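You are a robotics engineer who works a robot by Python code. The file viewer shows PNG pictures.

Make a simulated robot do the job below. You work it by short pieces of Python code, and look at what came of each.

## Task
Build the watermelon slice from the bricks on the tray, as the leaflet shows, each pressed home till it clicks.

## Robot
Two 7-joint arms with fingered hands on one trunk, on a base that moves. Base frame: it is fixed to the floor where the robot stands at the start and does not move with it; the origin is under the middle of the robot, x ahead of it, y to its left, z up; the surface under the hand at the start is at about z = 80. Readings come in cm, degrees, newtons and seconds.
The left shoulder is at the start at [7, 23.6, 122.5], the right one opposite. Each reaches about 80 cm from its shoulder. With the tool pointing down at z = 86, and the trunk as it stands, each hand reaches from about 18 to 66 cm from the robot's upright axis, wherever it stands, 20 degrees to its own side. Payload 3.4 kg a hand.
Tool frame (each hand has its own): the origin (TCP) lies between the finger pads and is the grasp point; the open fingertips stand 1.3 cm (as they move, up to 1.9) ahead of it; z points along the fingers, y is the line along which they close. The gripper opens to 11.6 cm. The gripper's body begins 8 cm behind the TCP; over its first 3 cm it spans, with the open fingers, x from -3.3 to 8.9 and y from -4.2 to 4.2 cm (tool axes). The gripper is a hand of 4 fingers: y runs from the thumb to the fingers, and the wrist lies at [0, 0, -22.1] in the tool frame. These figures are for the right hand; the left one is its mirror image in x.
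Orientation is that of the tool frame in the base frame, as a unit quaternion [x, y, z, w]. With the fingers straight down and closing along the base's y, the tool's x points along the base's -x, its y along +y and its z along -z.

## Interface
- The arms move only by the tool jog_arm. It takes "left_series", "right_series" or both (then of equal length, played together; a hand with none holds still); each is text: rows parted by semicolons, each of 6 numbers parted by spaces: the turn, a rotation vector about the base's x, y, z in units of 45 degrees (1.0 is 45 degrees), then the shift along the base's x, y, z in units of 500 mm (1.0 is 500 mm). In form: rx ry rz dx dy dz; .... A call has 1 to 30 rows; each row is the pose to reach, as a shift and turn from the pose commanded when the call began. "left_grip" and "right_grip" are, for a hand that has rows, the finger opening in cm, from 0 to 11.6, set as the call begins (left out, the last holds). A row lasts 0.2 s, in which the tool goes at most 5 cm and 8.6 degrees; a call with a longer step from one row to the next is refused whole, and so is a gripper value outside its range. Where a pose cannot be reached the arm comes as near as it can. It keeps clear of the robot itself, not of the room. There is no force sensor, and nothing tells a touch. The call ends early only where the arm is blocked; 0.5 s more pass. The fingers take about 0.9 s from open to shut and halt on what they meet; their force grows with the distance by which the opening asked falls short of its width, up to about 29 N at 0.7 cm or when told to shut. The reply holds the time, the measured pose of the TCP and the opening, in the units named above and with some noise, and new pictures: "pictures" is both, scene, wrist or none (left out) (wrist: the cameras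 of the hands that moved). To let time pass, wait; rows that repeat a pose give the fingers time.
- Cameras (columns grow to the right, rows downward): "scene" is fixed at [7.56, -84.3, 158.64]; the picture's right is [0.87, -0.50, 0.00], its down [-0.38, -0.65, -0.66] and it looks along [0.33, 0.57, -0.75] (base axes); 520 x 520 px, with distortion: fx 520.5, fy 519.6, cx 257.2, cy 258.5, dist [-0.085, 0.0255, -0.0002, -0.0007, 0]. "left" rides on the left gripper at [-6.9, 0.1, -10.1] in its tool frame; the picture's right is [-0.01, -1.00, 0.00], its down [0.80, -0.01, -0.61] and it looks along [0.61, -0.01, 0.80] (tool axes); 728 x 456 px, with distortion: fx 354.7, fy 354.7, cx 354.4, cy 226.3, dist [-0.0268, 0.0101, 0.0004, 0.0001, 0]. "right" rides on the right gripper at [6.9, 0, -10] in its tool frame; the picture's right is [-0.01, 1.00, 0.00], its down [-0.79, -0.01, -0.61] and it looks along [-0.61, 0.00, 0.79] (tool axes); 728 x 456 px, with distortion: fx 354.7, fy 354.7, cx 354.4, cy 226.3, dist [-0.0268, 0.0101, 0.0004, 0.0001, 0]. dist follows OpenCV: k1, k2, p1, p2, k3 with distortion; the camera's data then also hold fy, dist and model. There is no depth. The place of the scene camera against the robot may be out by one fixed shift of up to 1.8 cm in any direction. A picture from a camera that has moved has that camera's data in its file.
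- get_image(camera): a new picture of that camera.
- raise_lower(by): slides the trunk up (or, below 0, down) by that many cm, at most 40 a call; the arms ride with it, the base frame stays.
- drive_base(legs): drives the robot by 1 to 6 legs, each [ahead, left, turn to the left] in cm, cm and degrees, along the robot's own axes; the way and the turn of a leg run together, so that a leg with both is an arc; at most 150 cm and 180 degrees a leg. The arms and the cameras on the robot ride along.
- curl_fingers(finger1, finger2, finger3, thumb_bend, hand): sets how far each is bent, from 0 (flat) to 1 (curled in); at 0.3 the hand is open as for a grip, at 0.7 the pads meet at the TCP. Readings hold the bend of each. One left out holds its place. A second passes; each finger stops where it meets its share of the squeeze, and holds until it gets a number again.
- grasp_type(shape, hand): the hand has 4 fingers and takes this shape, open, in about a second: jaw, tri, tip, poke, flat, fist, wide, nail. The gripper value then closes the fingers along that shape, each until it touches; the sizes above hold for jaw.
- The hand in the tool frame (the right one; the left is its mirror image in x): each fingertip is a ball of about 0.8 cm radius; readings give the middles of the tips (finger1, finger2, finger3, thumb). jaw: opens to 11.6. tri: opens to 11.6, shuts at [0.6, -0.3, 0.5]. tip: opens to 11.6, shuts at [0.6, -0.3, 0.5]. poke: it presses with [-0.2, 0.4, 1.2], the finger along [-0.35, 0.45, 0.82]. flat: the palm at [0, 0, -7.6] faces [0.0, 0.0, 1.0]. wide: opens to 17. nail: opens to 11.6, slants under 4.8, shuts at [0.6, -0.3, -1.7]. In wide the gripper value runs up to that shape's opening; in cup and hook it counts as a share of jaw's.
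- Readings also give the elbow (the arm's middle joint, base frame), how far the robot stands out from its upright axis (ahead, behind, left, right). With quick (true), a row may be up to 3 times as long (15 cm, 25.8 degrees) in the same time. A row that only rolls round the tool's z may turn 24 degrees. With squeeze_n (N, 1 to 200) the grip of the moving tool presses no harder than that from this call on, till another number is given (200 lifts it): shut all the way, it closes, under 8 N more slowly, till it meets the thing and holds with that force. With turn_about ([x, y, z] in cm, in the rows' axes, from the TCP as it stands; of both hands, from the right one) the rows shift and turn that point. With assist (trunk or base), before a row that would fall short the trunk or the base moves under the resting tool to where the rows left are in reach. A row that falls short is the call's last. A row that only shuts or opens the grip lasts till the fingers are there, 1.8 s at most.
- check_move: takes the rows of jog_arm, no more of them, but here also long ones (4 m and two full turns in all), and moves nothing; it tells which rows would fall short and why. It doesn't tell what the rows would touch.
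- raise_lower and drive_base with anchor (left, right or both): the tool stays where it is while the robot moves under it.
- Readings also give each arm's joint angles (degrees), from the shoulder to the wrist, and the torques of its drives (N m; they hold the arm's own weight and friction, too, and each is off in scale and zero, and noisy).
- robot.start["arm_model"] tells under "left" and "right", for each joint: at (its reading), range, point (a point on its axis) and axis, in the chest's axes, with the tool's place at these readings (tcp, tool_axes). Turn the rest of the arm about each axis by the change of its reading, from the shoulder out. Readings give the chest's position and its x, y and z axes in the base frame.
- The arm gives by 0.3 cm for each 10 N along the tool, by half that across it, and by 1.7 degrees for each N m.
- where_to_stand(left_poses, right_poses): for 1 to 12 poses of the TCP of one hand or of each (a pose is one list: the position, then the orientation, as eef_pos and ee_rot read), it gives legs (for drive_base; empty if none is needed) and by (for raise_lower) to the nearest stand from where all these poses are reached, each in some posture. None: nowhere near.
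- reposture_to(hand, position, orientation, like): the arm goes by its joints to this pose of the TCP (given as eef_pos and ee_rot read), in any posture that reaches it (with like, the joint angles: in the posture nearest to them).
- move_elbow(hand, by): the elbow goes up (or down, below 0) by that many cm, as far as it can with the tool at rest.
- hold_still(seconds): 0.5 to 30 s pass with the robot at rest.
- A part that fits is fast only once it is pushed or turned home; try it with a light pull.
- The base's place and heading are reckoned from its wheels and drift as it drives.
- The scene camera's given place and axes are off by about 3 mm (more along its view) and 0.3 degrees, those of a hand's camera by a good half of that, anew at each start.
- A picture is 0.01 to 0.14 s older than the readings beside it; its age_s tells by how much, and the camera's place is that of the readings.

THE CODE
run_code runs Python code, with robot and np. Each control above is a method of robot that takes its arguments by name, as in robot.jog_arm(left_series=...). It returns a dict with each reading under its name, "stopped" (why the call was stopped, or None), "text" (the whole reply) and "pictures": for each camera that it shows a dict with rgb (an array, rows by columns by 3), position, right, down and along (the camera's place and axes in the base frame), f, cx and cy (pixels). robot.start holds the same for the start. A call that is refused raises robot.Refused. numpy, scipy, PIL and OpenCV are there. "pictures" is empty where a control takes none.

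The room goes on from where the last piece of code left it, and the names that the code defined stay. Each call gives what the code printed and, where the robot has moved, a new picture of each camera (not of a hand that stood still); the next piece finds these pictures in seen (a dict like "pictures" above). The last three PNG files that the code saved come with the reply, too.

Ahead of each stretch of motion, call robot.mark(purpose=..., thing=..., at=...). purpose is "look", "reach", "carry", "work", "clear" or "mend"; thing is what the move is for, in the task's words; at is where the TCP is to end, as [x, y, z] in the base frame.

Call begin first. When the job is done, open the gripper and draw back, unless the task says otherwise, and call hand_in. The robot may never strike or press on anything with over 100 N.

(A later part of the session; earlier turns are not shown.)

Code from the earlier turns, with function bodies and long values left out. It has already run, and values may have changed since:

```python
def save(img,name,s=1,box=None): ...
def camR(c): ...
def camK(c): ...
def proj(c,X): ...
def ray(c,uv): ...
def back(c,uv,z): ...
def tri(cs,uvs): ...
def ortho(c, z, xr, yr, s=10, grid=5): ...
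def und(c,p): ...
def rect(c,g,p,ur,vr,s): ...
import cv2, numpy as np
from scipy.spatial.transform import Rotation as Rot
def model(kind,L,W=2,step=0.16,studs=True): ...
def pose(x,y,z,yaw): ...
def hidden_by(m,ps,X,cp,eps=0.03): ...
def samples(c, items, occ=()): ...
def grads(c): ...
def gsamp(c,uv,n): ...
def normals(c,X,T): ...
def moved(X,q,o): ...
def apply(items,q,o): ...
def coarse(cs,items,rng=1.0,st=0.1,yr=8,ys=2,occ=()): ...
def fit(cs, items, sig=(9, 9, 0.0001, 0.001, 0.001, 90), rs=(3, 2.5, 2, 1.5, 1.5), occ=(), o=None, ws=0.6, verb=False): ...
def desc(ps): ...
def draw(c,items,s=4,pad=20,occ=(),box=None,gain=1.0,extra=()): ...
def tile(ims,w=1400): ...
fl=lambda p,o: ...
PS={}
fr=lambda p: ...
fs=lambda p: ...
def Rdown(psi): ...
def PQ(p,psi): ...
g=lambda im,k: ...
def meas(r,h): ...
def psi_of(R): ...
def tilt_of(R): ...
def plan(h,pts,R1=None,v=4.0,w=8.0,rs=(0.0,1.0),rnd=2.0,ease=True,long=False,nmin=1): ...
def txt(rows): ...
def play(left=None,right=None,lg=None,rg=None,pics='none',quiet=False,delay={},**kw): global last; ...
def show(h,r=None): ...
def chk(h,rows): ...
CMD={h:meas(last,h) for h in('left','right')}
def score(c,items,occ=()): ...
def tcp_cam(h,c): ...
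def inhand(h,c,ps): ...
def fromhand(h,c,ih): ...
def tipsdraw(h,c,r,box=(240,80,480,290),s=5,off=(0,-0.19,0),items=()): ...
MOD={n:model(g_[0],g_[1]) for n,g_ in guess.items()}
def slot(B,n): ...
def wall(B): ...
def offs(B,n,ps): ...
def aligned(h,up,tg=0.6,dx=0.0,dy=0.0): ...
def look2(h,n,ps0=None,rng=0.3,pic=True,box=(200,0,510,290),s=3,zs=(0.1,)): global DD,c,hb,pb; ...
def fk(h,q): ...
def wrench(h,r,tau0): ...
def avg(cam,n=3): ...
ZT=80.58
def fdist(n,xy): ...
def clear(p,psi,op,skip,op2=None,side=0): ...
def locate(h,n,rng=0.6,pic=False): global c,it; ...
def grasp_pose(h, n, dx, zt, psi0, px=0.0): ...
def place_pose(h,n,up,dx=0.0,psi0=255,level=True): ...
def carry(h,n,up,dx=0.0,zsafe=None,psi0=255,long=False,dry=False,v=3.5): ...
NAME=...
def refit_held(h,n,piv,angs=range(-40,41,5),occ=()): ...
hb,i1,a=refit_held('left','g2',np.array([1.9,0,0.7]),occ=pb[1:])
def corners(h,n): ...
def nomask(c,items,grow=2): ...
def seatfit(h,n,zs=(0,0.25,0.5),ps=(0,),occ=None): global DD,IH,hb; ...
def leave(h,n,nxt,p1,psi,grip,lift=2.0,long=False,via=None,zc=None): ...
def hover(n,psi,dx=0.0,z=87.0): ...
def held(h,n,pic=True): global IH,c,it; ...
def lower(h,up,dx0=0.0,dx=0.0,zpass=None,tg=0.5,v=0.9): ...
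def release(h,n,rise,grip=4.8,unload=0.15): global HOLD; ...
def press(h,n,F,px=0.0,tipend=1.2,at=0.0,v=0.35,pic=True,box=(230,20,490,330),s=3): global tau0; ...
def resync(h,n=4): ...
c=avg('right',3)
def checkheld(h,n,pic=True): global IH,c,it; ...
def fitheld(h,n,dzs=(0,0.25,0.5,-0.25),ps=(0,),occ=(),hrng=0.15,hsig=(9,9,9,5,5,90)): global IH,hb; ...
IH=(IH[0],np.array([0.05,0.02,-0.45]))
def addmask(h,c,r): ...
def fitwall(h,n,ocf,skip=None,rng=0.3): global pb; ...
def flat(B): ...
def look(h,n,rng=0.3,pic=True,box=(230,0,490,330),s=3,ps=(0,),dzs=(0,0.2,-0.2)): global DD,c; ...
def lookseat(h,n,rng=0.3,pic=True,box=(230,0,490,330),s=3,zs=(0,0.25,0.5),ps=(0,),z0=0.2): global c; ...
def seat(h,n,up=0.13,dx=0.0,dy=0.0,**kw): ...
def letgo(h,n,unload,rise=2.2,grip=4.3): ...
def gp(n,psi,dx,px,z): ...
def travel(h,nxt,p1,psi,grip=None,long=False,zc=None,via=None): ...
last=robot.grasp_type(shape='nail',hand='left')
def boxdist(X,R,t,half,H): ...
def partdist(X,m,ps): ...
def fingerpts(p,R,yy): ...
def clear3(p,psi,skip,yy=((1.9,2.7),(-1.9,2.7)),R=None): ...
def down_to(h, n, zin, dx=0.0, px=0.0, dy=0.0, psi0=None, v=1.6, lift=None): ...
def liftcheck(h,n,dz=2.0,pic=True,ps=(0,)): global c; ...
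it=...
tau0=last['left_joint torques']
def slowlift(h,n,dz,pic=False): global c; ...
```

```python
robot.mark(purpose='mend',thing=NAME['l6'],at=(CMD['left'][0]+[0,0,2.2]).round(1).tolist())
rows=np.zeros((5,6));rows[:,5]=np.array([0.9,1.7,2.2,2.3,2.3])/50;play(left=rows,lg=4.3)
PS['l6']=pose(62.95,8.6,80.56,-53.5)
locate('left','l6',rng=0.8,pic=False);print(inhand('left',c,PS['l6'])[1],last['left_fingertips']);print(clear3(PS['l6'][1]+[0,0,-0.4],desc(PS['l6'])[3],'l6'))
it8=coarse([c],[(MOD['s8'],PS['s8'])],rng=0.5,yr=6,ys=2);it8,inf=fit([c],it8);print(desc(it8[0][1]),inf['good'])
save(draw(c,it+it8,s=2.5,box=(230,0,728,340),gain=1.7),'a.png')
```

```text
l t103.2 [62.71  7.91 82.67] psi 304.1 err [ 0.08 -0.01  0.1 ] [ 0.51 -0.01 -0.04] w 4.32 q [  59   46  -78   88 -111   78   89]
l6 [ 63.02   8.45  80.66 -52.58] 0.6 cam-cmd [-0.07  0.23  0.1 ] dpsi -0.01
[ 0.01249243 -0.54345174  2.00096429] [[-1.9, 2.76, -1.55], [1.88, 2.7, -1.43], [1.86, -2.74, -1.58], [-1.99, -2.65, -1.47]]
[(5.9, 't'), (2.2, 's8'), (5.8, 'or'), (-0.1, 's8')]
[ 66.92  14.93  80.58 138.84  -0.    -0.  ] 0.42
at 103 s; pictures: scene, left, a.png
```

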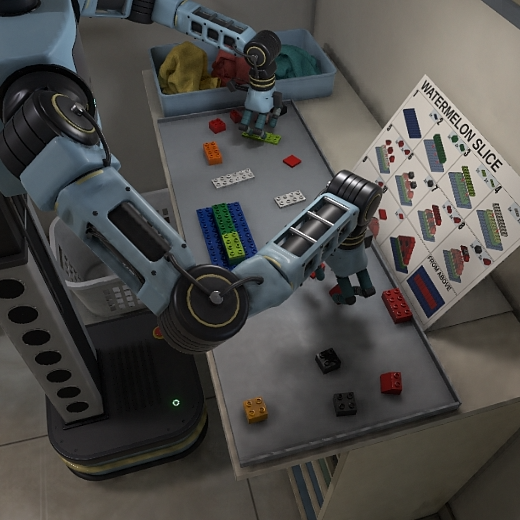

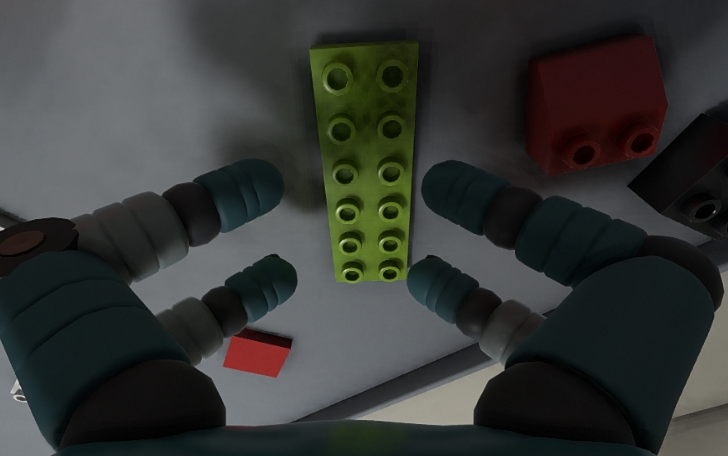

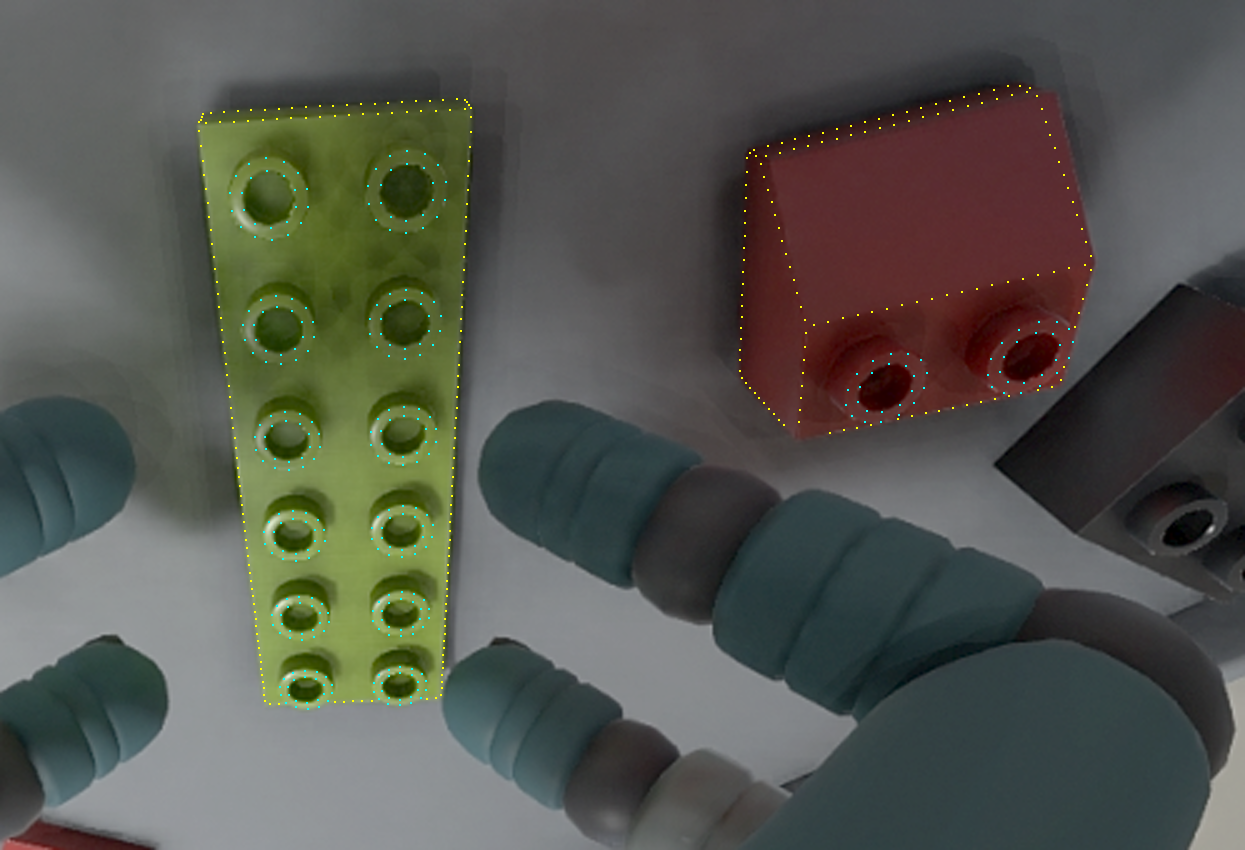

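```python
PS['s8']=it8[0][1]
tau0=last['left_joint torques']
down_to('left','l6',-0.5,dy=-0.35);print(wrench('left',last,tau0)[0],last['left_fingertips'])
play(left=np.zeros((1,6)),lg=2.4,squeeze_n=4);held('left','l6',pic=False)
robot.mark(purpose='carry',thing=NAME['l6'],at=(CMD['left'][0]+[0,0,2]).round(1).tolist())
slowlift('left','l6',[0.1,0.2,0.3],pic=True)
```

```text
clear [(5.8, 't'), (2.1, 's8'), (5.5, 'or'), (0.1, 's8')]
l t104.1 [62.77  8.01 80.31] psi 307.2 err [-0.04  0.01  0.24] [ 0.36  0.21 -0.25] w 4.32 q [  57   44  -79   85 -112   76   91]
[ 1.4 -0.4  2.3] [[-1.9, 2.76, -1.55], [1.88, 2.7, -1.43], [1.86, -2.74, -1.58], [-1.99, -2.65, -1.47]]
l t104.9 [62.78  8.05 80.33] psi 307.5 err [-0.03  0.05  0.26] [0.31 0.1  0.11] w 2.8 q [  57   44  -79   85 -112   76   92]
 held [ 63.     8.29  80.55 -52.79   0.05   0.26] 0.52 in tool [ 0.07 -0.35 -0.29] tips [[-1.86, 2.17, -1.71], [1.86, 2.23, -1.65], [1.9, -2.28, -1.7], [-1.9, -2.17, -1.78]] F [2.4 0.4 2.3]
l t106.1 [62.71  8.02 80.4 ] psi 307.5 err [-0.1   0.02  0.03] [0.31 0.1  0.11] w 2.21 q [  57   45  -79   85 -112   76   92]
 held [ 62.76   8.34  80.55 -52.49  -0.02   0.24] 0.47 in tool [ 0.13 -0.04 -0.1 ] [[-1.91, 1.85, -1.74], [1.91, 1.85, -1.85], [1.93, -1.89, -1.82], [-1.91, -1.83, -1.72]] [-0.1  0.4  2. ]
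at 106 s; pictures: scene, left, a.png
```

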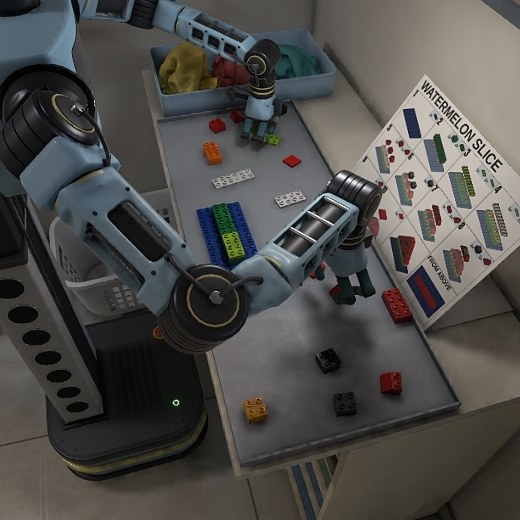

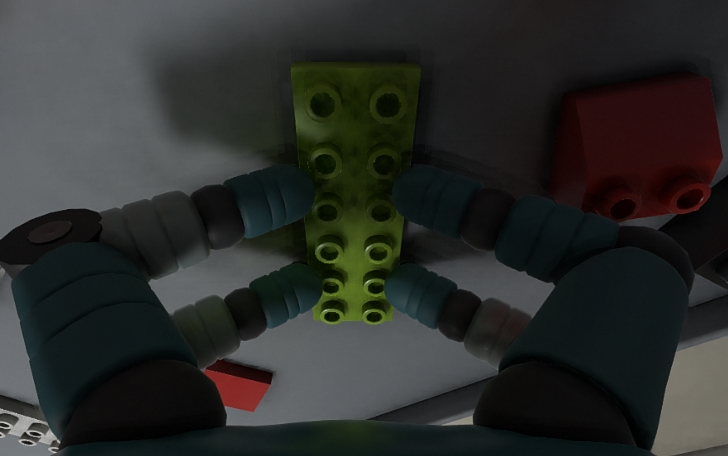

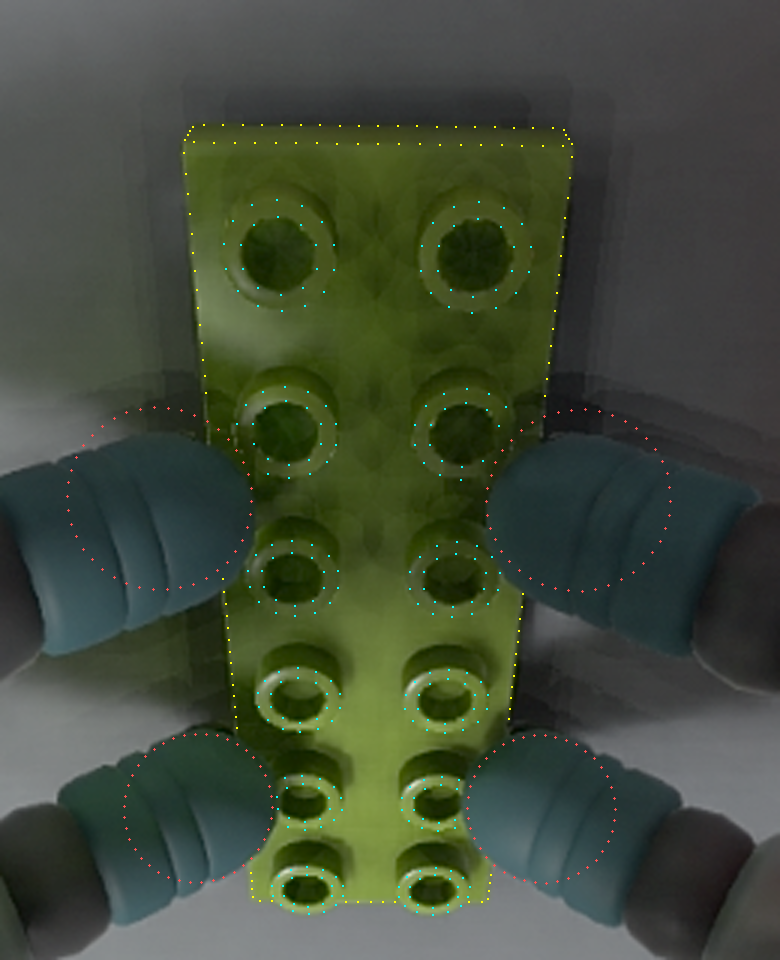

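```python
rows=np.zeros((2,6));rows[:,5]=np.array([-0.1,-0.18])/50;play(left=rows)
play(left=np.zeros((3,6)),lg=1.85,squeeze_n=2.5);held('left','l6',pic=False)
slowlift('left','l6',[0.12,0.3,0.55,0.85],pic=True)
```

```text
l t107.0 [62.9   7.94 80.21] psi 307.5 err [ 0.09 -0.06  0.02] [0.31 0.1  0.11] w 2.4 q [  57   44  -79   85 -112   76   92]
l t108.1 [62.87  8.02 80.29] psi 307.5 err [0.06 0.02 0.1 ] [0.31 0.1  0.11] w 2.15 q [  57   44  -79   85 -112   76   92]
 held [ 62.6    8.16  80.54 -52.55   0.13   0.06] 0.5 in tool [ 0.09  0.03 -0.27] tips [[-1.9, 1.67, -1.92], [1.81, 1.69, -1.86], [1.84, -1.79, -1.84], [-1.82, -1.84, -1.86]] F [ 0.8 -0.2  1.9]
l t109.3 [62.9   8.07 81.04] psi 307.5 err [0.09 0.07 0.  ] [0.31 0.1  0.11] w 1.81 q [  58   45  -78   86 -112   77   92]
 held [ 62.66   8.22  80.65 -52.13   0.37   0.06] 0.48 in tool [0.06 0.02 0.45] [[-1.93, 1.64, -1.81], [1.93, 1.65, -1.83], [1.88, -1.7, -1.86], [-1.86, -1.72, -1.77]] [ 0.6 -1.2 -0.5]
at 109 s; pictures: scene, left, a.png
```

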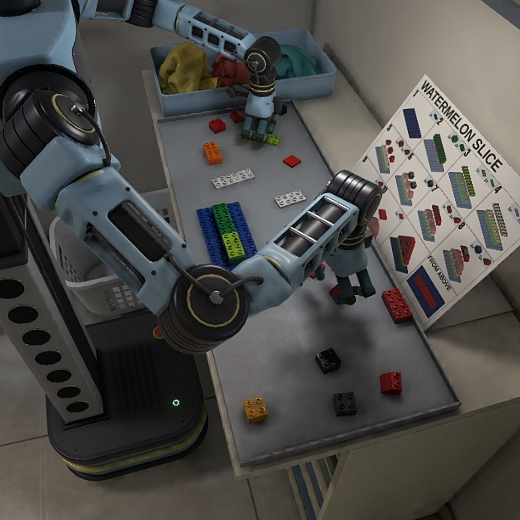

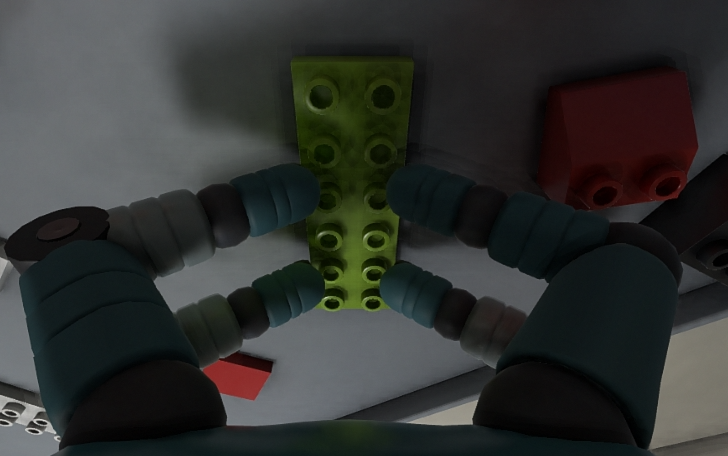

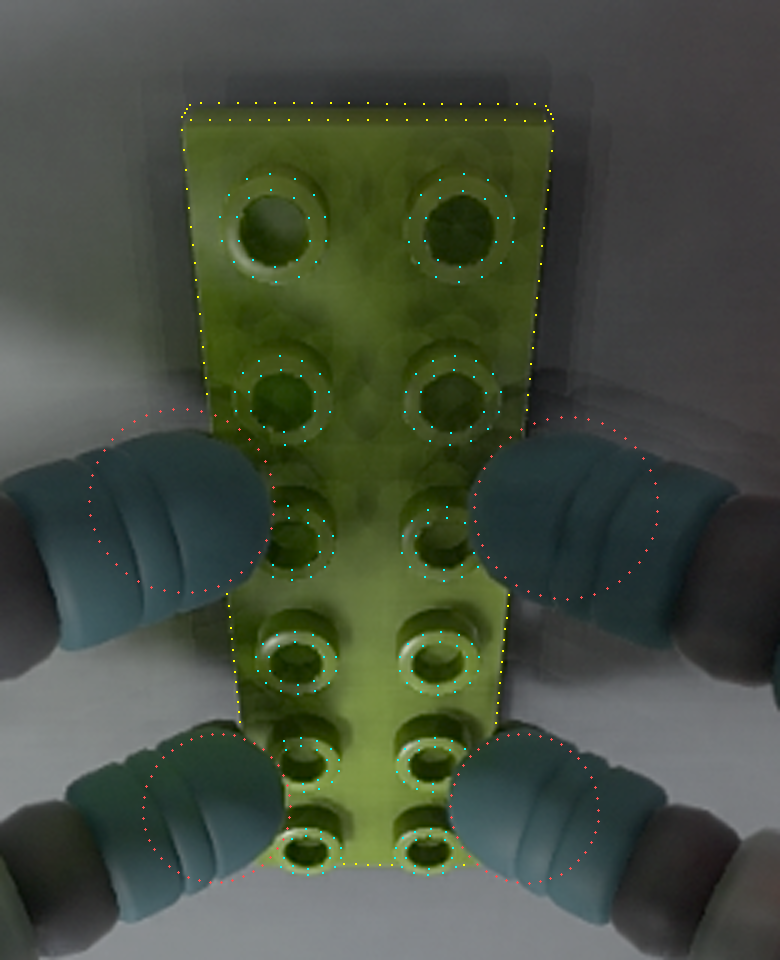

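```python
PS['l6']=flat((hb[0][1][0],np.r_[hb[0][1][1][:2],ZT]));y=desc(PS['l6'])[3]%360
for dx in(3.5,-3.5):
    for dy in(0,-0.35):
        tgt=PS['l6'][1]-Rdown(y)@[dx,dy,-0.36];print(dx,dy,clear3(tgt,y,'l6'))
```

```text
3.5 0 [(5.7, 'or'), (0.2, 's8'), (3.1, 'or'), (1.0, 's7')]
3.5 -0.35 [(5.5, 'or'), (0.3, 's8'), (2.9, 'or'), (1.1, 's7')]
-3.5 0 [(2.9, 't'), (4.8, 'k3'), (6.1, 't'), (1.8, 's8')]
-3.5 -0.35 [(2.8, 't'), (5.0, 'k3'), (5.8, 'w6'), (1.9, 's8')]
at 109 s; pictures: none, as the robot has not moved
```

```python
robot.mark(purpose='mend',thing=NAME['l6'],at=(PS['l6'][1]-Rdown(y)@[3.5,-0.2,-0.36]).round(1).tolist())
pt,Rt=tcp_cam('left',c);tgt=PS['l6'][1]-Rdown(y)@[3.5,-0.2,0.9];p1=CMD['left'][0]+tgt-pt;p0=CMD['left'][0]
rows=np.vstack([np.outer([0.3,0.6,0.8],[0,0,0,0,0,0.5/50]),plan('left',[p1],v=1.2)+0]);rows[3:,5]=np.maximum(rows[3:,5],0.4/50)
play(left=rows,lg=4.3,squeeze_n=10)
locate('left','l6',rng=0.5);print(inhand('left',c,PS['l6'])[1])
tau0=last['left_joint torques']
down_to('left','l6',-0.40,dx=3.5,dy=-0.15,v=0.6);print(wrench('left',last,tau0)[0],last['left_fingertips'])
play(left=np.zeros((7,6)),lg=0.8,squeeze_n=6);held('left','l6',pic=False)
save(tipsdraw('left',c,last,box=(200,100,520,420),s=3,off=(0,0,0),items=it),'a.png')
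```

```text
l t111.2 [60.44 10.7  81.43] psi 307.5 err [-0.08  0.11 -0.01] [0.31 0.1  0.11] w 4.28 q [  56   52  -78   94 -112   76   93]
l6 [ 62.68   8.26  80.57 -52.06] 0.61 cam-cmd [-0.22  0.42  0.04] dpsi 0.21
[ 3.63396696 -0.20017387  0.89700183]
 clear [(5.6, 'or'), (0.2, 's8'), (3.0, 'or'), (1.0, 's7')]
l t112.1 [60.69 10.6  80.18] psi 307.5 err [0.06 0.1  0.06] [ 0.31  0.1  -0.2 ] w 4.23 q [  55   51  -79   92 -113   75   93]
[-0.5  0.   3.1] [[-1.88, 2.64, -1.56], [1.86, 2.74, -1.49], [1.9, -2.74, -1.51], [-1.97, -2.64, -1.47]]
l t114.3 [60.58 10.48 80.26] psi 307.5 err [-0.05 -0.02  0.14] [ 0.26  0.   -0.2 ] w 0.82 q [  55   51  -79   92 -113   75   93]
 held [ 63.04   8.24  80.63 -50.25  -0.9    2.07] 0.22 in tool [ 3.51 -0.53 -0.35] tips [[-1.87, 1.1, -1.85], [1.98, 1.23, -1.77], [1.94, -0.96, -2.07], [-1.86, -1.17, -1.78]] F [0.  0.5 3.2]
at 114 s; pictures: scene, left, a.png
```

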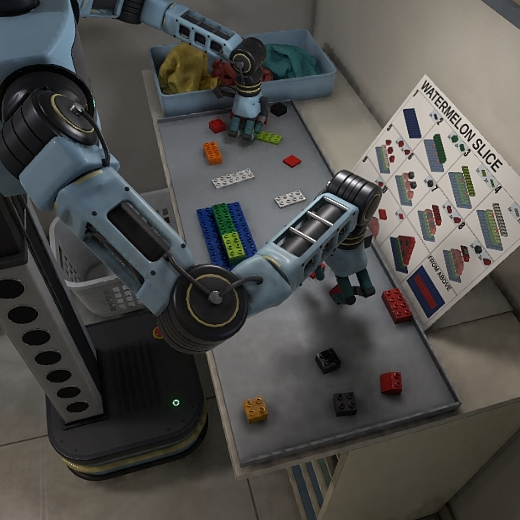

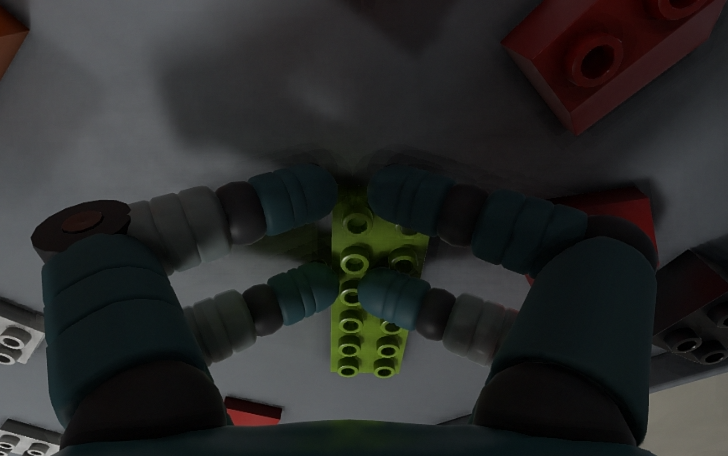

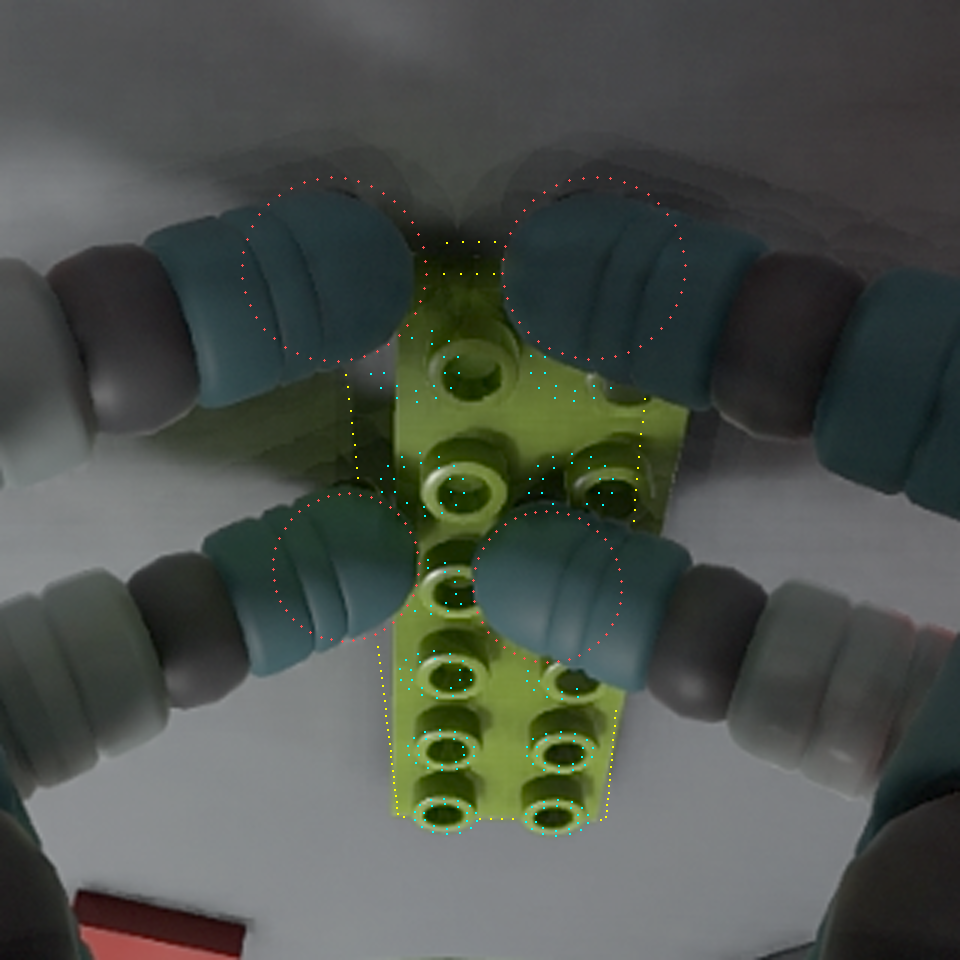

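```python
robot.mark(purpose='mend',thing=NAME['l6'],at=[63.1,8.7,82.0])
p0=CMD['left'][0];R=CMD['left'][1]
play(left=plan('left',[p0+[0,0,1.5],p0+R@[3.5,-0.6,0]+[0,0,1.7]],v=0.9,rnd=0.8),lg=4.3,squeeze_n=10)
PS['l6']=pose(63.3,8.6,80.56,-53)
locate('left','l6',rng=0.8,pic=True);print(inhand('left',c,PS['l6'])[1],last['left_fingertips'])
y=desc(PS['l6'])[3]%360
for dx in(0,0.8,-0.8):
    for dy in(0,-0.35):
        tgt=PS['l6'][1]-Rdown(y)@[dx,dy,-0.4];print(dx,dy,clear3(tgt,y,'l6'))
```

```text
l t116.0 [63.13  8.06 81.94] psi 307.5 err [-0.11 -0.04  0.12] [ 0.25  0.26 -0.2 ] w 4.32 q [  58   45  -77   86 -112   78   91]
l6 [ 64.15   8.79  80.48 -58.06] 0.16 cam-cmd [-0.23  0.14  0.14] dpsi -0.21
[ 0.26218667 -1.23618759  1.48499016] [[-1.91, 2.74, -1.56], [1.94, 2.66, -1.57], [1.88, -2.69, -1.49], [-1.9, -2.7, -1.52]]
0 0 [(6.2, 't'), (2.4, 'k3'), (6.1, 's8'), (-0.5, 's8')]
0 -0.35 [(6.1, 't'), (2.6, 'k3'), (6.1, 'or'), (-0.4, 's8')]
0.8 0 [(6.9, 't'), (1.9, 'k3'), (5.8, 's8'), (-0.9, 's8')]
0.8 -0.35 [(6.9, 't'), (1.9, 's8'), (5.6, 'or'), (-0.7, 's8')]
-0.8 0 [(5.5, 't'), (2.9, 'k3'), (6.3, 's8'), (-0.2, 's8')]
-0.8 -0.35 [(5.4, 't'), (3.1, 'k3'), (6.6, 's8'), (-0.1, 's8')]
at 116 s; pictures: scene, left, a.png
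```

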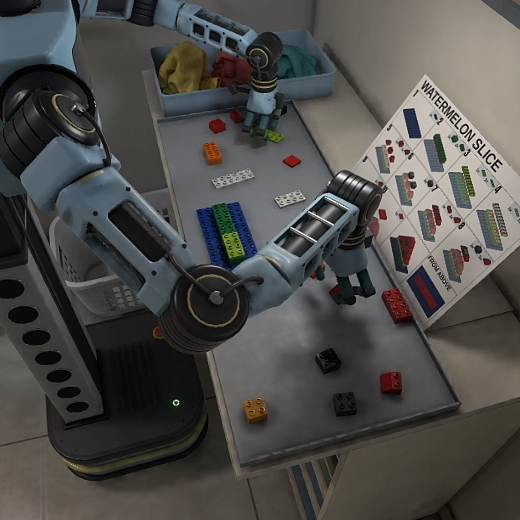

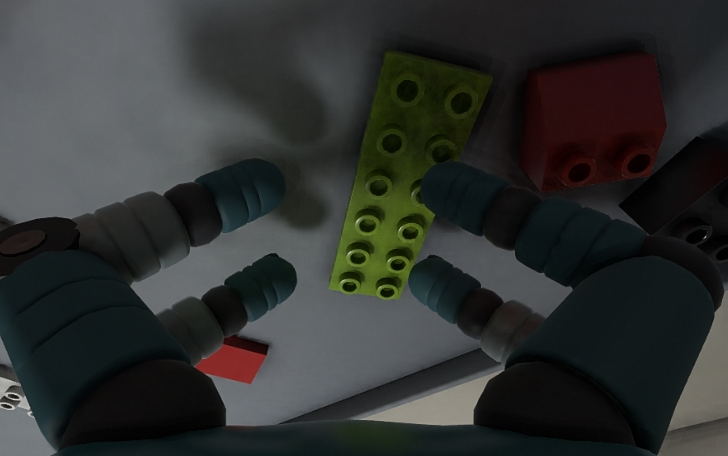

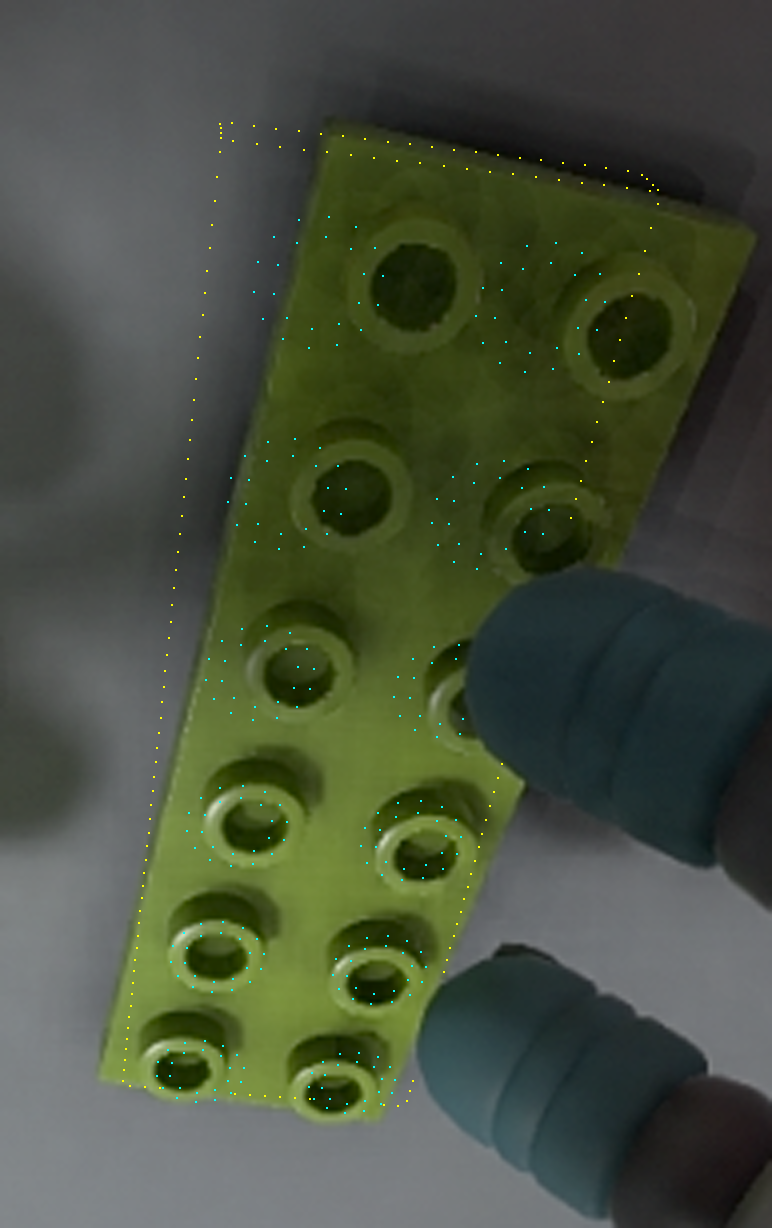

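```python
PS['l6']=pose(64.3,8.9,80.55,-65)
it=coarse([c],[(MOD['l6'],PS['l6'])],rng=0.8,yr=6,ys=1);it,inf=fit([c],it,sig=(9,9,9,1e-3,1e-3,90));PS['l6']=it[0][1];print(desc(PS['l6']),inf['good'],inhand('left',c,PS['l6'])[1])
it8=coarse([c],[(MOD['s8'],PS['s8'])],rng=0.5,yr=6,ys=2);it8,inf=fit([c],it8);print(desc(it8[0][1]),inf['good']);PS['s8']=it8[0][1]
y=desc(PS['l6'])[3]%360
for dx in(0,-0.8,-1.6):
    for dy in(0,-0.4):
        tgt=PS['l6'][1]-Rdown(y)@[dx,dy,-0.35];print(dx,dy,clear3(tgt,y,'l6'),clear3(tgt,y,'l6',yy=((1.9,2.5),(-1.9,2.5)))[3])
# finger silhouette vs. my capsule model
im=draw(c,it+it8,s=2.5,box=(300,30,728,340),gain=1.7);pt,Rt=tcp_cam('left',c)
X,r=fingerpts(pt,Rt,((-1.9,2.7),))[1]
for x,rr in zip(X[::2],r[::2]):
    u=(proj(c,x)-[300,30]+.5)*2.5;cv2.circle(im,(int(u[0]),int(u[1])),int(2.5*rr*c['f']/((x-c['position'])@c['along'])),(255,90,90),1)
save(im,'a.png')
```

```text
[ 64.34   8.93  80.6  -64.22  -0.     0.  ] 0.57 [ 0.27498294 -1.47254963  1.36402368]
[ 66.85  14.86  80.58 138.35  -0.    -0.  ] 0.43
0 0 [(6.9, 't'), (2.9, 'k3'), (5.5, 's8'), (-0.6, 's8')] (-0.5, 's8')
0 -0.4 [(6.8, 't'), (3.1, 'k3'), (5.8, 's8'), (-0.4, 's8')] (-0.3, 's8')
-0.8 0 [(6.1, 't'), (3.6, 'k3'), (5.8, 's8'), (0.2, 's8')] (0.2, 's8')
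-0.8 -0.4 [(6.1, 't'), (3.7, 'k3'), (6.1, 's8'), (0.2, 's8')] (0.3, 's8')
-1.6 0 [(5.4, 't'), (4.3, 'k3'), (6.1, 's8'), (1.0, 's8')] (1.0, 's8')
-1.6 -0.4 [(5.4, 't'), (4.4, 'k3'), (6.4, 's8'), (1.0, 's8')] (1.0, 's8')
at 116 s; pictures: a.png
```

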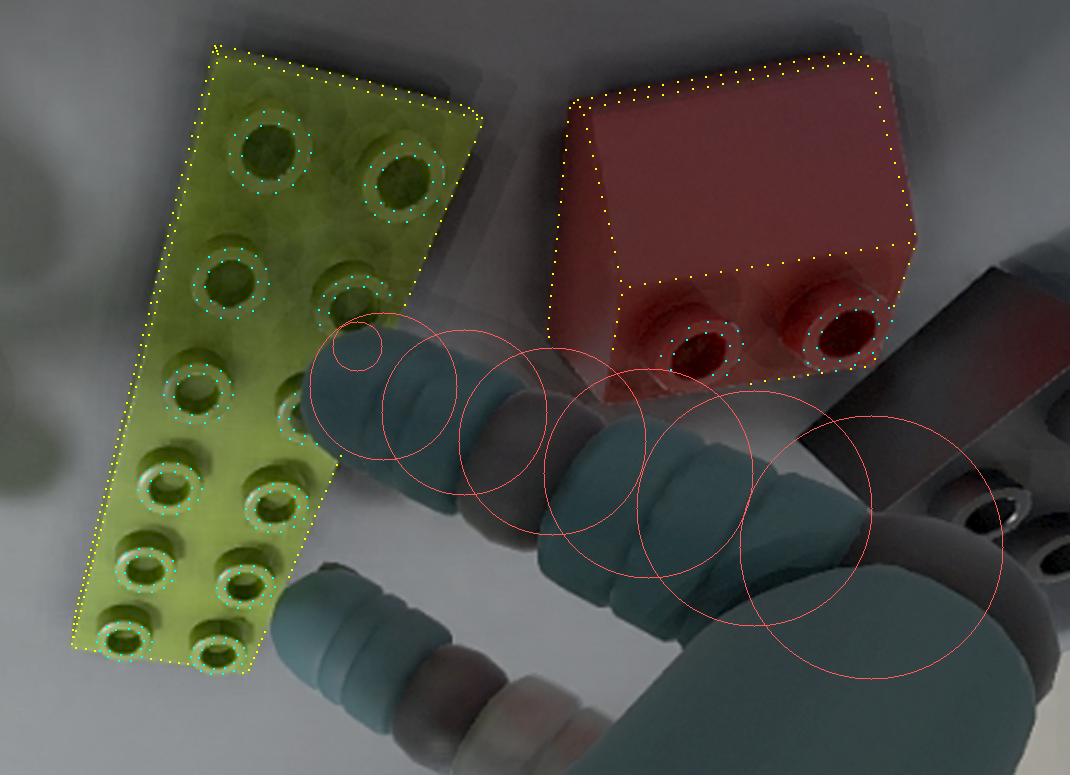

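```python
tau0=last['left_joint torques']
pt,Rt=tcp_cam('left',c);tgt=PS['l6'][1]-Rdown(y)@[-0.8,0,-0.55];pc=CMD['left'][0]+tgt-pt
Rc=Rot.from_euler('z',y-psi_of(Rt),degrees=True).as_matrix()@CMD['left'][1]
robot.mark(purpose='mend',thing=NAME['l6'],at=tgt.round(1).tolist())
play(left=plan('left',[pc+[0,0,2.0],pc],Rc,v=0.7,rs=(0,0.45),rnd=0.5));print(wrench('left',last,tau0)[0],last['left_fingertips'])
play(left=np.zeros((2,6)),lg=2.9,squeeze_n=8);print(wrench('left',last,tau0)[0],last['left_fingertips'])
play(left=np.zeros((6,6)),lg=0,squeeze_n=2);held('left','l6',pic=False)
save(tipsdraw('left',c,last,box=(230,20,490,340),s=3,off=(0,0,0),items=it),'a.png')
```

```text
l t117.5 [64.93  8.02 80.27] psi 296.0 err [ 0.01 -0.05  0.36] [ 0.04 -0.16 -0.  ] w 4.27 q [  58   42  -78   78 -111   75   76]
[-0.5  0.6  5.6] [[-1.91, 2.74, -1.56], [1.94, 2.66, -1.57], [1.88, -2.69, -1.49], [-1.9, -2.7, -1.52]]
l t119.1 [64.97  8.   79.99] psi 296.0 err [ 0.05 -0.07  0.08] [ 0.13 -0.22 -0.  ] w 2.79 q [  58   42  -78   78 -112   75   76]
[-1.   0.3  2.5] [[-1.95, 2.17, -1.84], [1.93, 2.15, -1.79], [1.89, -2.09, -1.81], [-1.91, -2.17, -1.8]]
l t120.4 [64.92  7.96 80.26] psi 296.0 err [-0.   -0.11  0.35] [ 0.13 -0.22 -0.  ] w 1.93 q [  58   42  -78   78 -111   75   76]
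 held [ 64.41   8.9   80.6  -63.79   0.09   0.2 ] 0.54 in tool [-0.87  0.07 -0.24] tips [[-1.88, 1.75, -1.8], [1.92, 1.81, -1.64], [1.97, -1.7, -1.73], [-1.99, -1.75, -1.8]] F [-0.5  0.8  9.1]
at 120 s; pictures: scene, left, a.png
```

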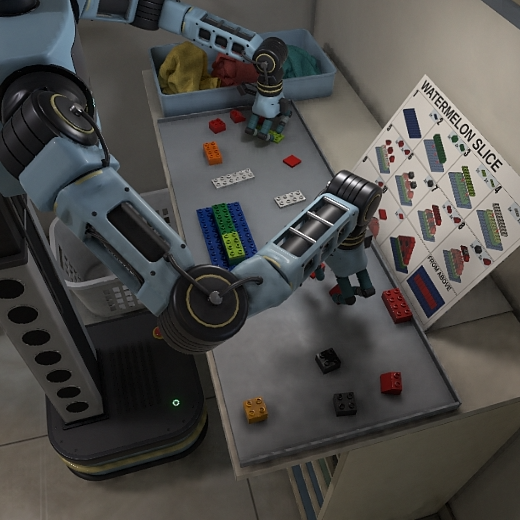

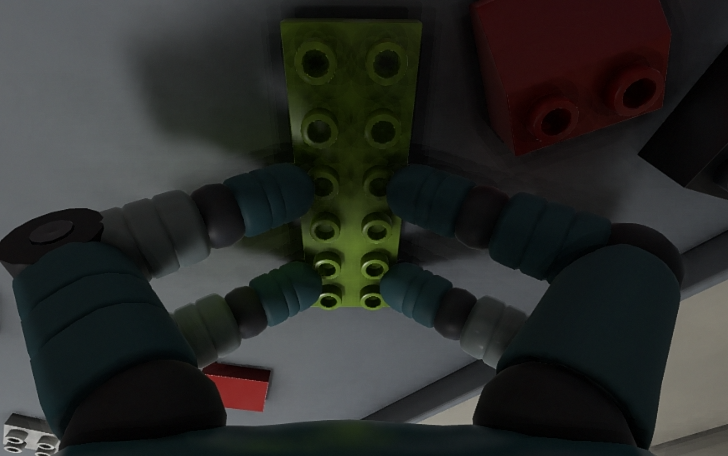

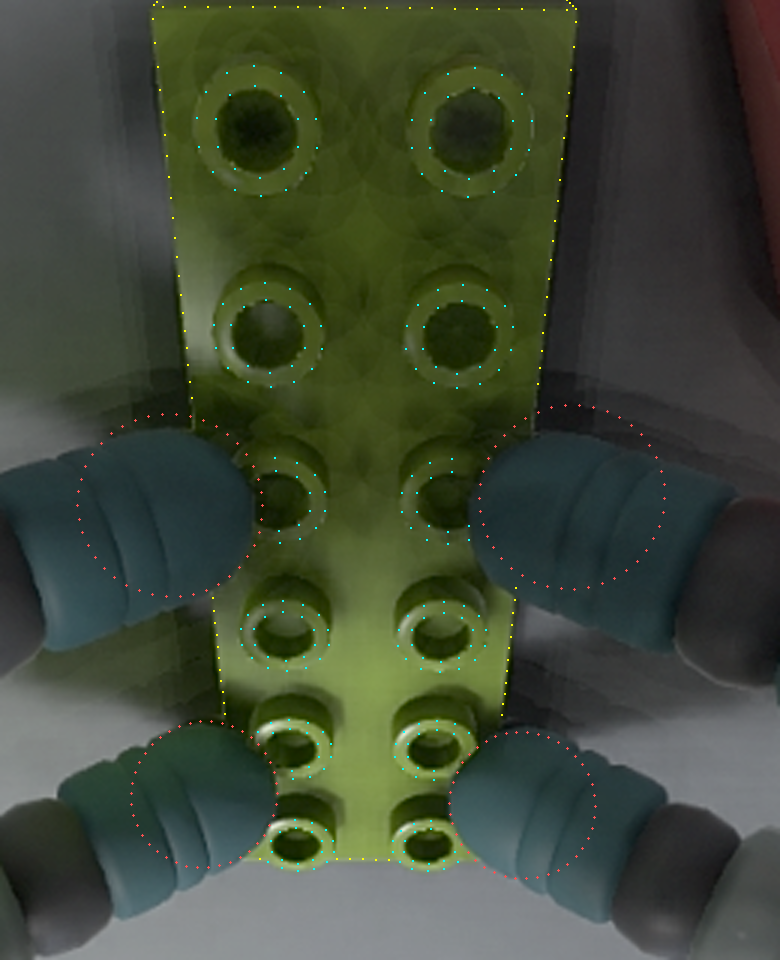

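```python
slowlift('left','l6',[0.07,0.14,0.2,0.2],pic=False)
print(last['left_bend'])
```

```text
l t121.3 [64.9   7.94 80.29] psi 296.0 err [-0.02 -0.13  0.18] [ 0.13 -0.22 -0.  ] w 1.78 q [  58   42  -78   78 -111   76   76]
 held [ 64.43   8.91  80.6  -64.21   0.11  -0.06] 0.52 in tool [-0.87  0.01 -0.21] [[-1.88, 1.75, -1.8], [1.92, 1.81, -1.64], [1.88, -1.86, -1.67], [-1.95, -1.62, -1.81]] [-0.7 -0.1  4.2]
[0.69, 0.69, 0.69, 0.48]
at 121 s; pictures: scene
```

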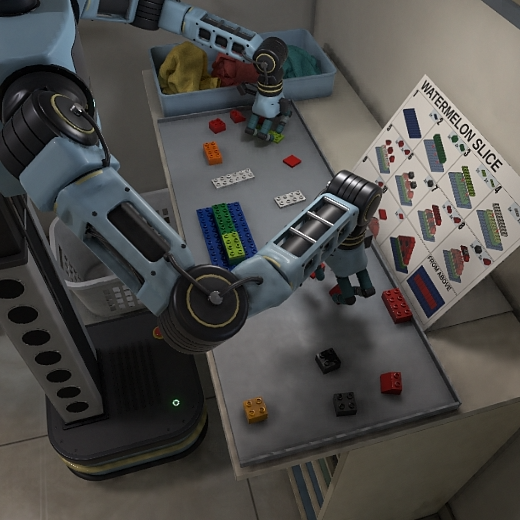

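```python
robot.mark(purpose='carry',thing=NAME['l6'],at=(CMD['left'][0]+[0,0,2]).round(1).tolist())
slowlift('left','l6',[0.08,0.16,0.28,0.42,0.6],pic=True)
```

```text
l t122.9 [64.89  8.01 80.85] psi 295.9 err [-0.03 -0.06  0.14] [ 0.16  0.04 -0.1 ] w 1.56 q [  59   42  -78   79 -111   76   77]
 held [ 64.33   9.07  80.63 -64.08   0.13   0.11] 0.5 in tool [-0.82  0.02  0.24] [[-1.84, 1.53, -1.73], [1.82, 1.54, -1.8], [1.88, -1.45, -1.75], [-1.93, -1.44, -1.78]] [-0.1 -0.7 -0.7]
at 123 s; pictures: scene, left, a.png
```

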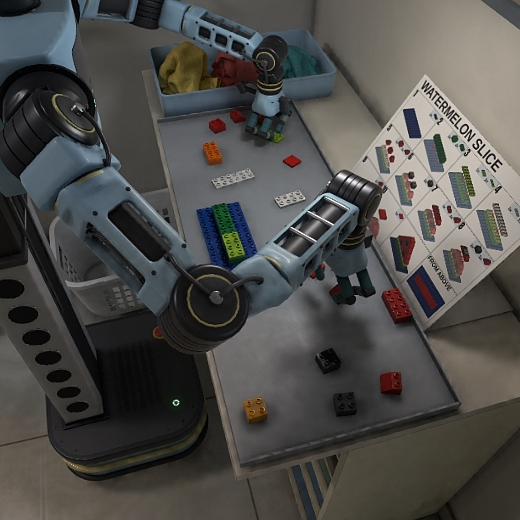

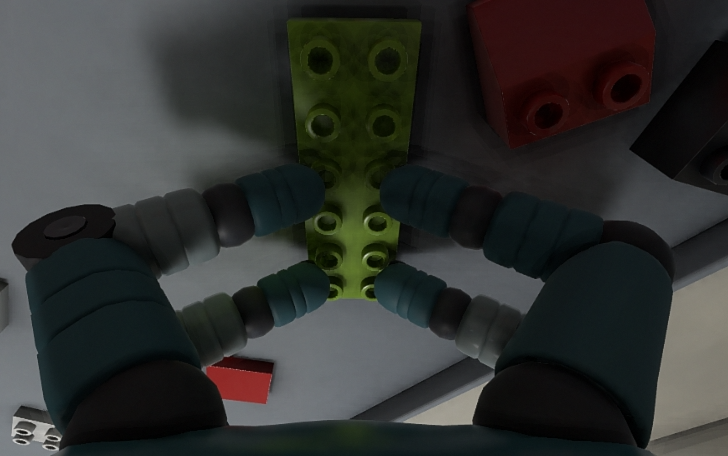

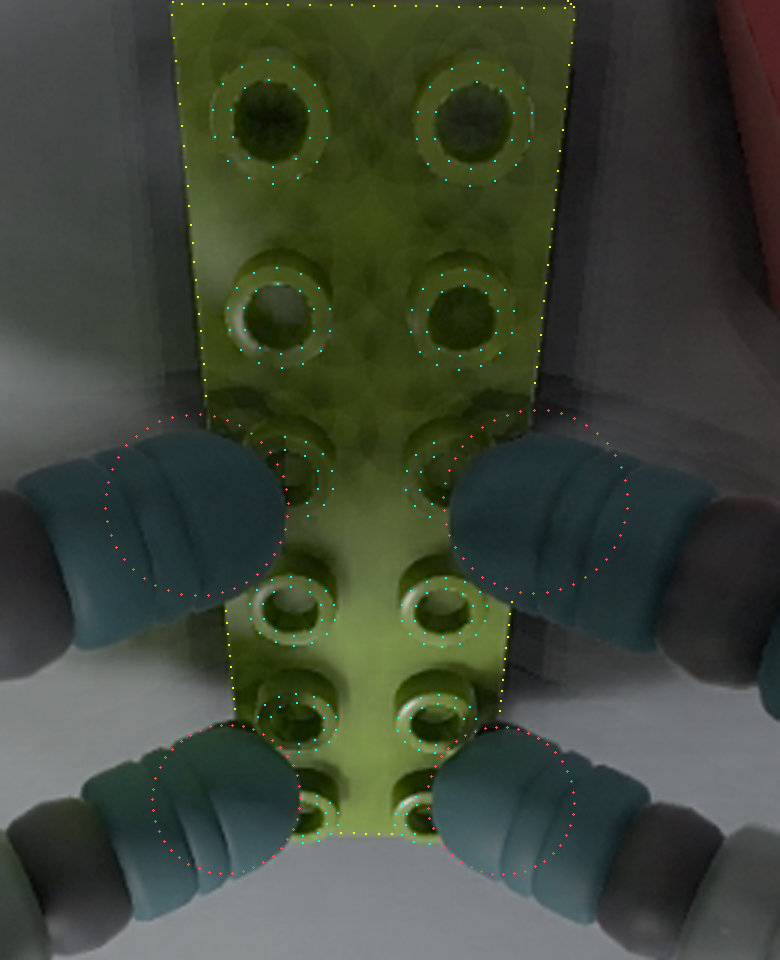

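```python
slowlift('left','l6',[0.15,0.4,0.7],pic=True)
```

```text
l t124.1 [65.05  7.95 81.55] psi 295.9 err [ 0.13 -0.12  0.14] [ 0.06  0.1  -0.1 ] w 0.02 q [  59   43  -78   80 -111   77   77]
 held [ 64.29   9.17  80.57 -63.92   0.3    0.23] 0.44 in tool [-0.96  0.11  0.85] [[-1.83, 0.83, -1.77], [1.89, 0.81, -1.74], [1.94, -0.81, -1.65], [-1.9, -0.62, -1.64]] [-1.3  0.3 -0.2]
at 124 s; pictures: scene, left, a.png
```

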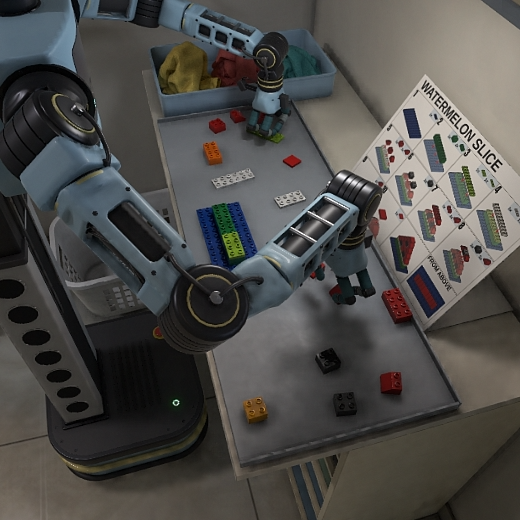

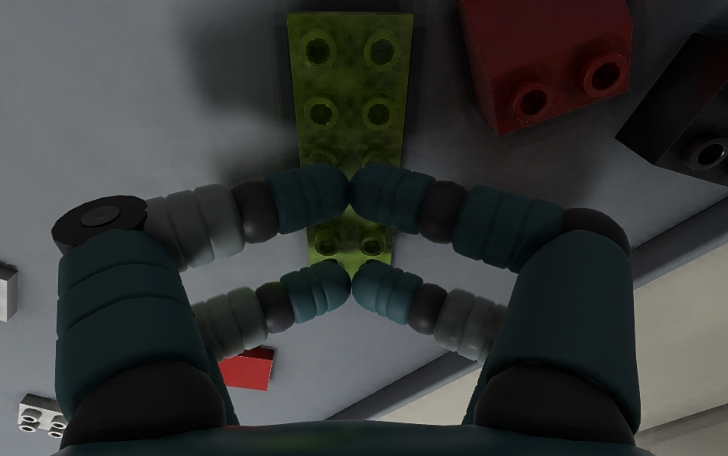

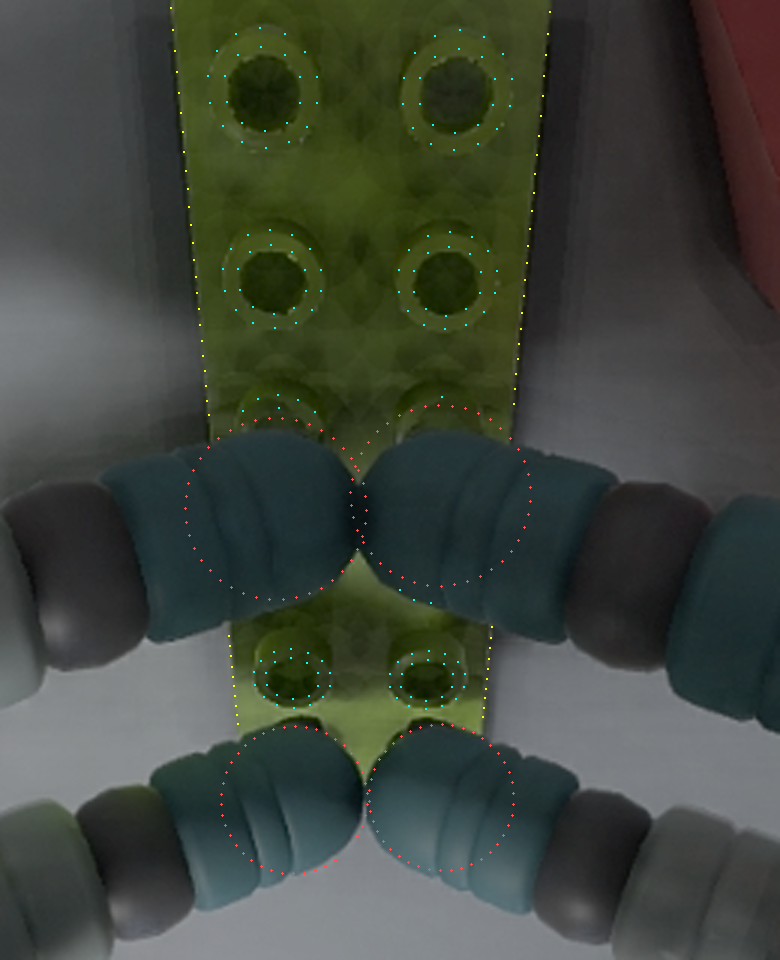

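```python
robot.mark(purpose='mend',thing=NAME['l6'],at=CMD['left'][0].round(1).tolist())
play(left=np.outer([0.5,1,1,1],[0,0,0,0,0,0.3/50]),lg=4.0,squeeze_n=10)
locate('left','l6',rng=0.5)
tau0=last['left_joint torques']
down_to('left','l6',-0.62,dx=-0.8,v=0.6);print(wrench('left',last,tau0)[0],last['left_fingertips'])
play(left=np.zeros((3,6)),lg=2.6);held('left','l6',pic=False)
slowlift('left','l6',[0.1,0.2,0.35,0.55,0.8],pic=True)
```

```text
l t125.0 [64.89  7.94 81.77] psi 295.9 err [-0.03 -0.13  0.06] [ 0.06  0.1  -0.1 ] w 4.02 q [  59   43  -78   81 -111   77   77]
l6 [ 64.35   9.02  80.56 -64.02] 0.59 cam-cmd [-0.15  0.28  0.07] dpsi 0.02
 clear [(6.1, 't'), (3.3, 'k3'), (5.7, 's8'), (0.1, 's8')]
l t126.2 [64.89  7.82 80.14] psi 295.9 err [ 0.04 -0.2   0.27] [ 0.06  0.1  -0.07] w 3.99 q [  58   42  -78   78 -112   75   76]
[-0.4  0.6  5.9] [[-1.85, 2.59, -1.55], [1.91, 2.59, -1.59], [1.89, -2.66, -1.62], [-1.86, -2.56, -1.59]]
l t127.4 [64.88  8.   80.04] psi 295.9 err [ 0.03 -0.02  0.17] [ 0.1  -0.06 -0.07] w 2.43 q [  58   42  -78   78 -112   76   76]
 held [ 64.39   8.99  80.58 -64.43   0.15   0.01] 0.52 in tool [-0.89  0.03 -0.48] tips [[-1.9, 1.73, -1.94], [1.9, 1.71, -2.01], [1.86, -1.7, -2.0], [-1.93, -1.91, -1.97]] F [0.5 0.  6.7]
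l t129.0 [64.77  7.87 80.75] psi 295.9 err [-0.08 -0.15  0.08] [ 0.06  0.1  -0.07] w 2.51 q [  60   42  -80   79 -110   76   77]
 held [ 64.25   9.02  80.72 -64.42   0.26   0.28] 0.46 in tool [-0.96 -0.    0.15] [[-1.82, 2.07, -1.68], [1.9, 2.16, -1.72], [1.94, -2.17, -1.66], [-1.92, -2.11, -1.74]] [ 0.1 -0.   0.2]
at 129 s; pictures: scene, left, a.png
```

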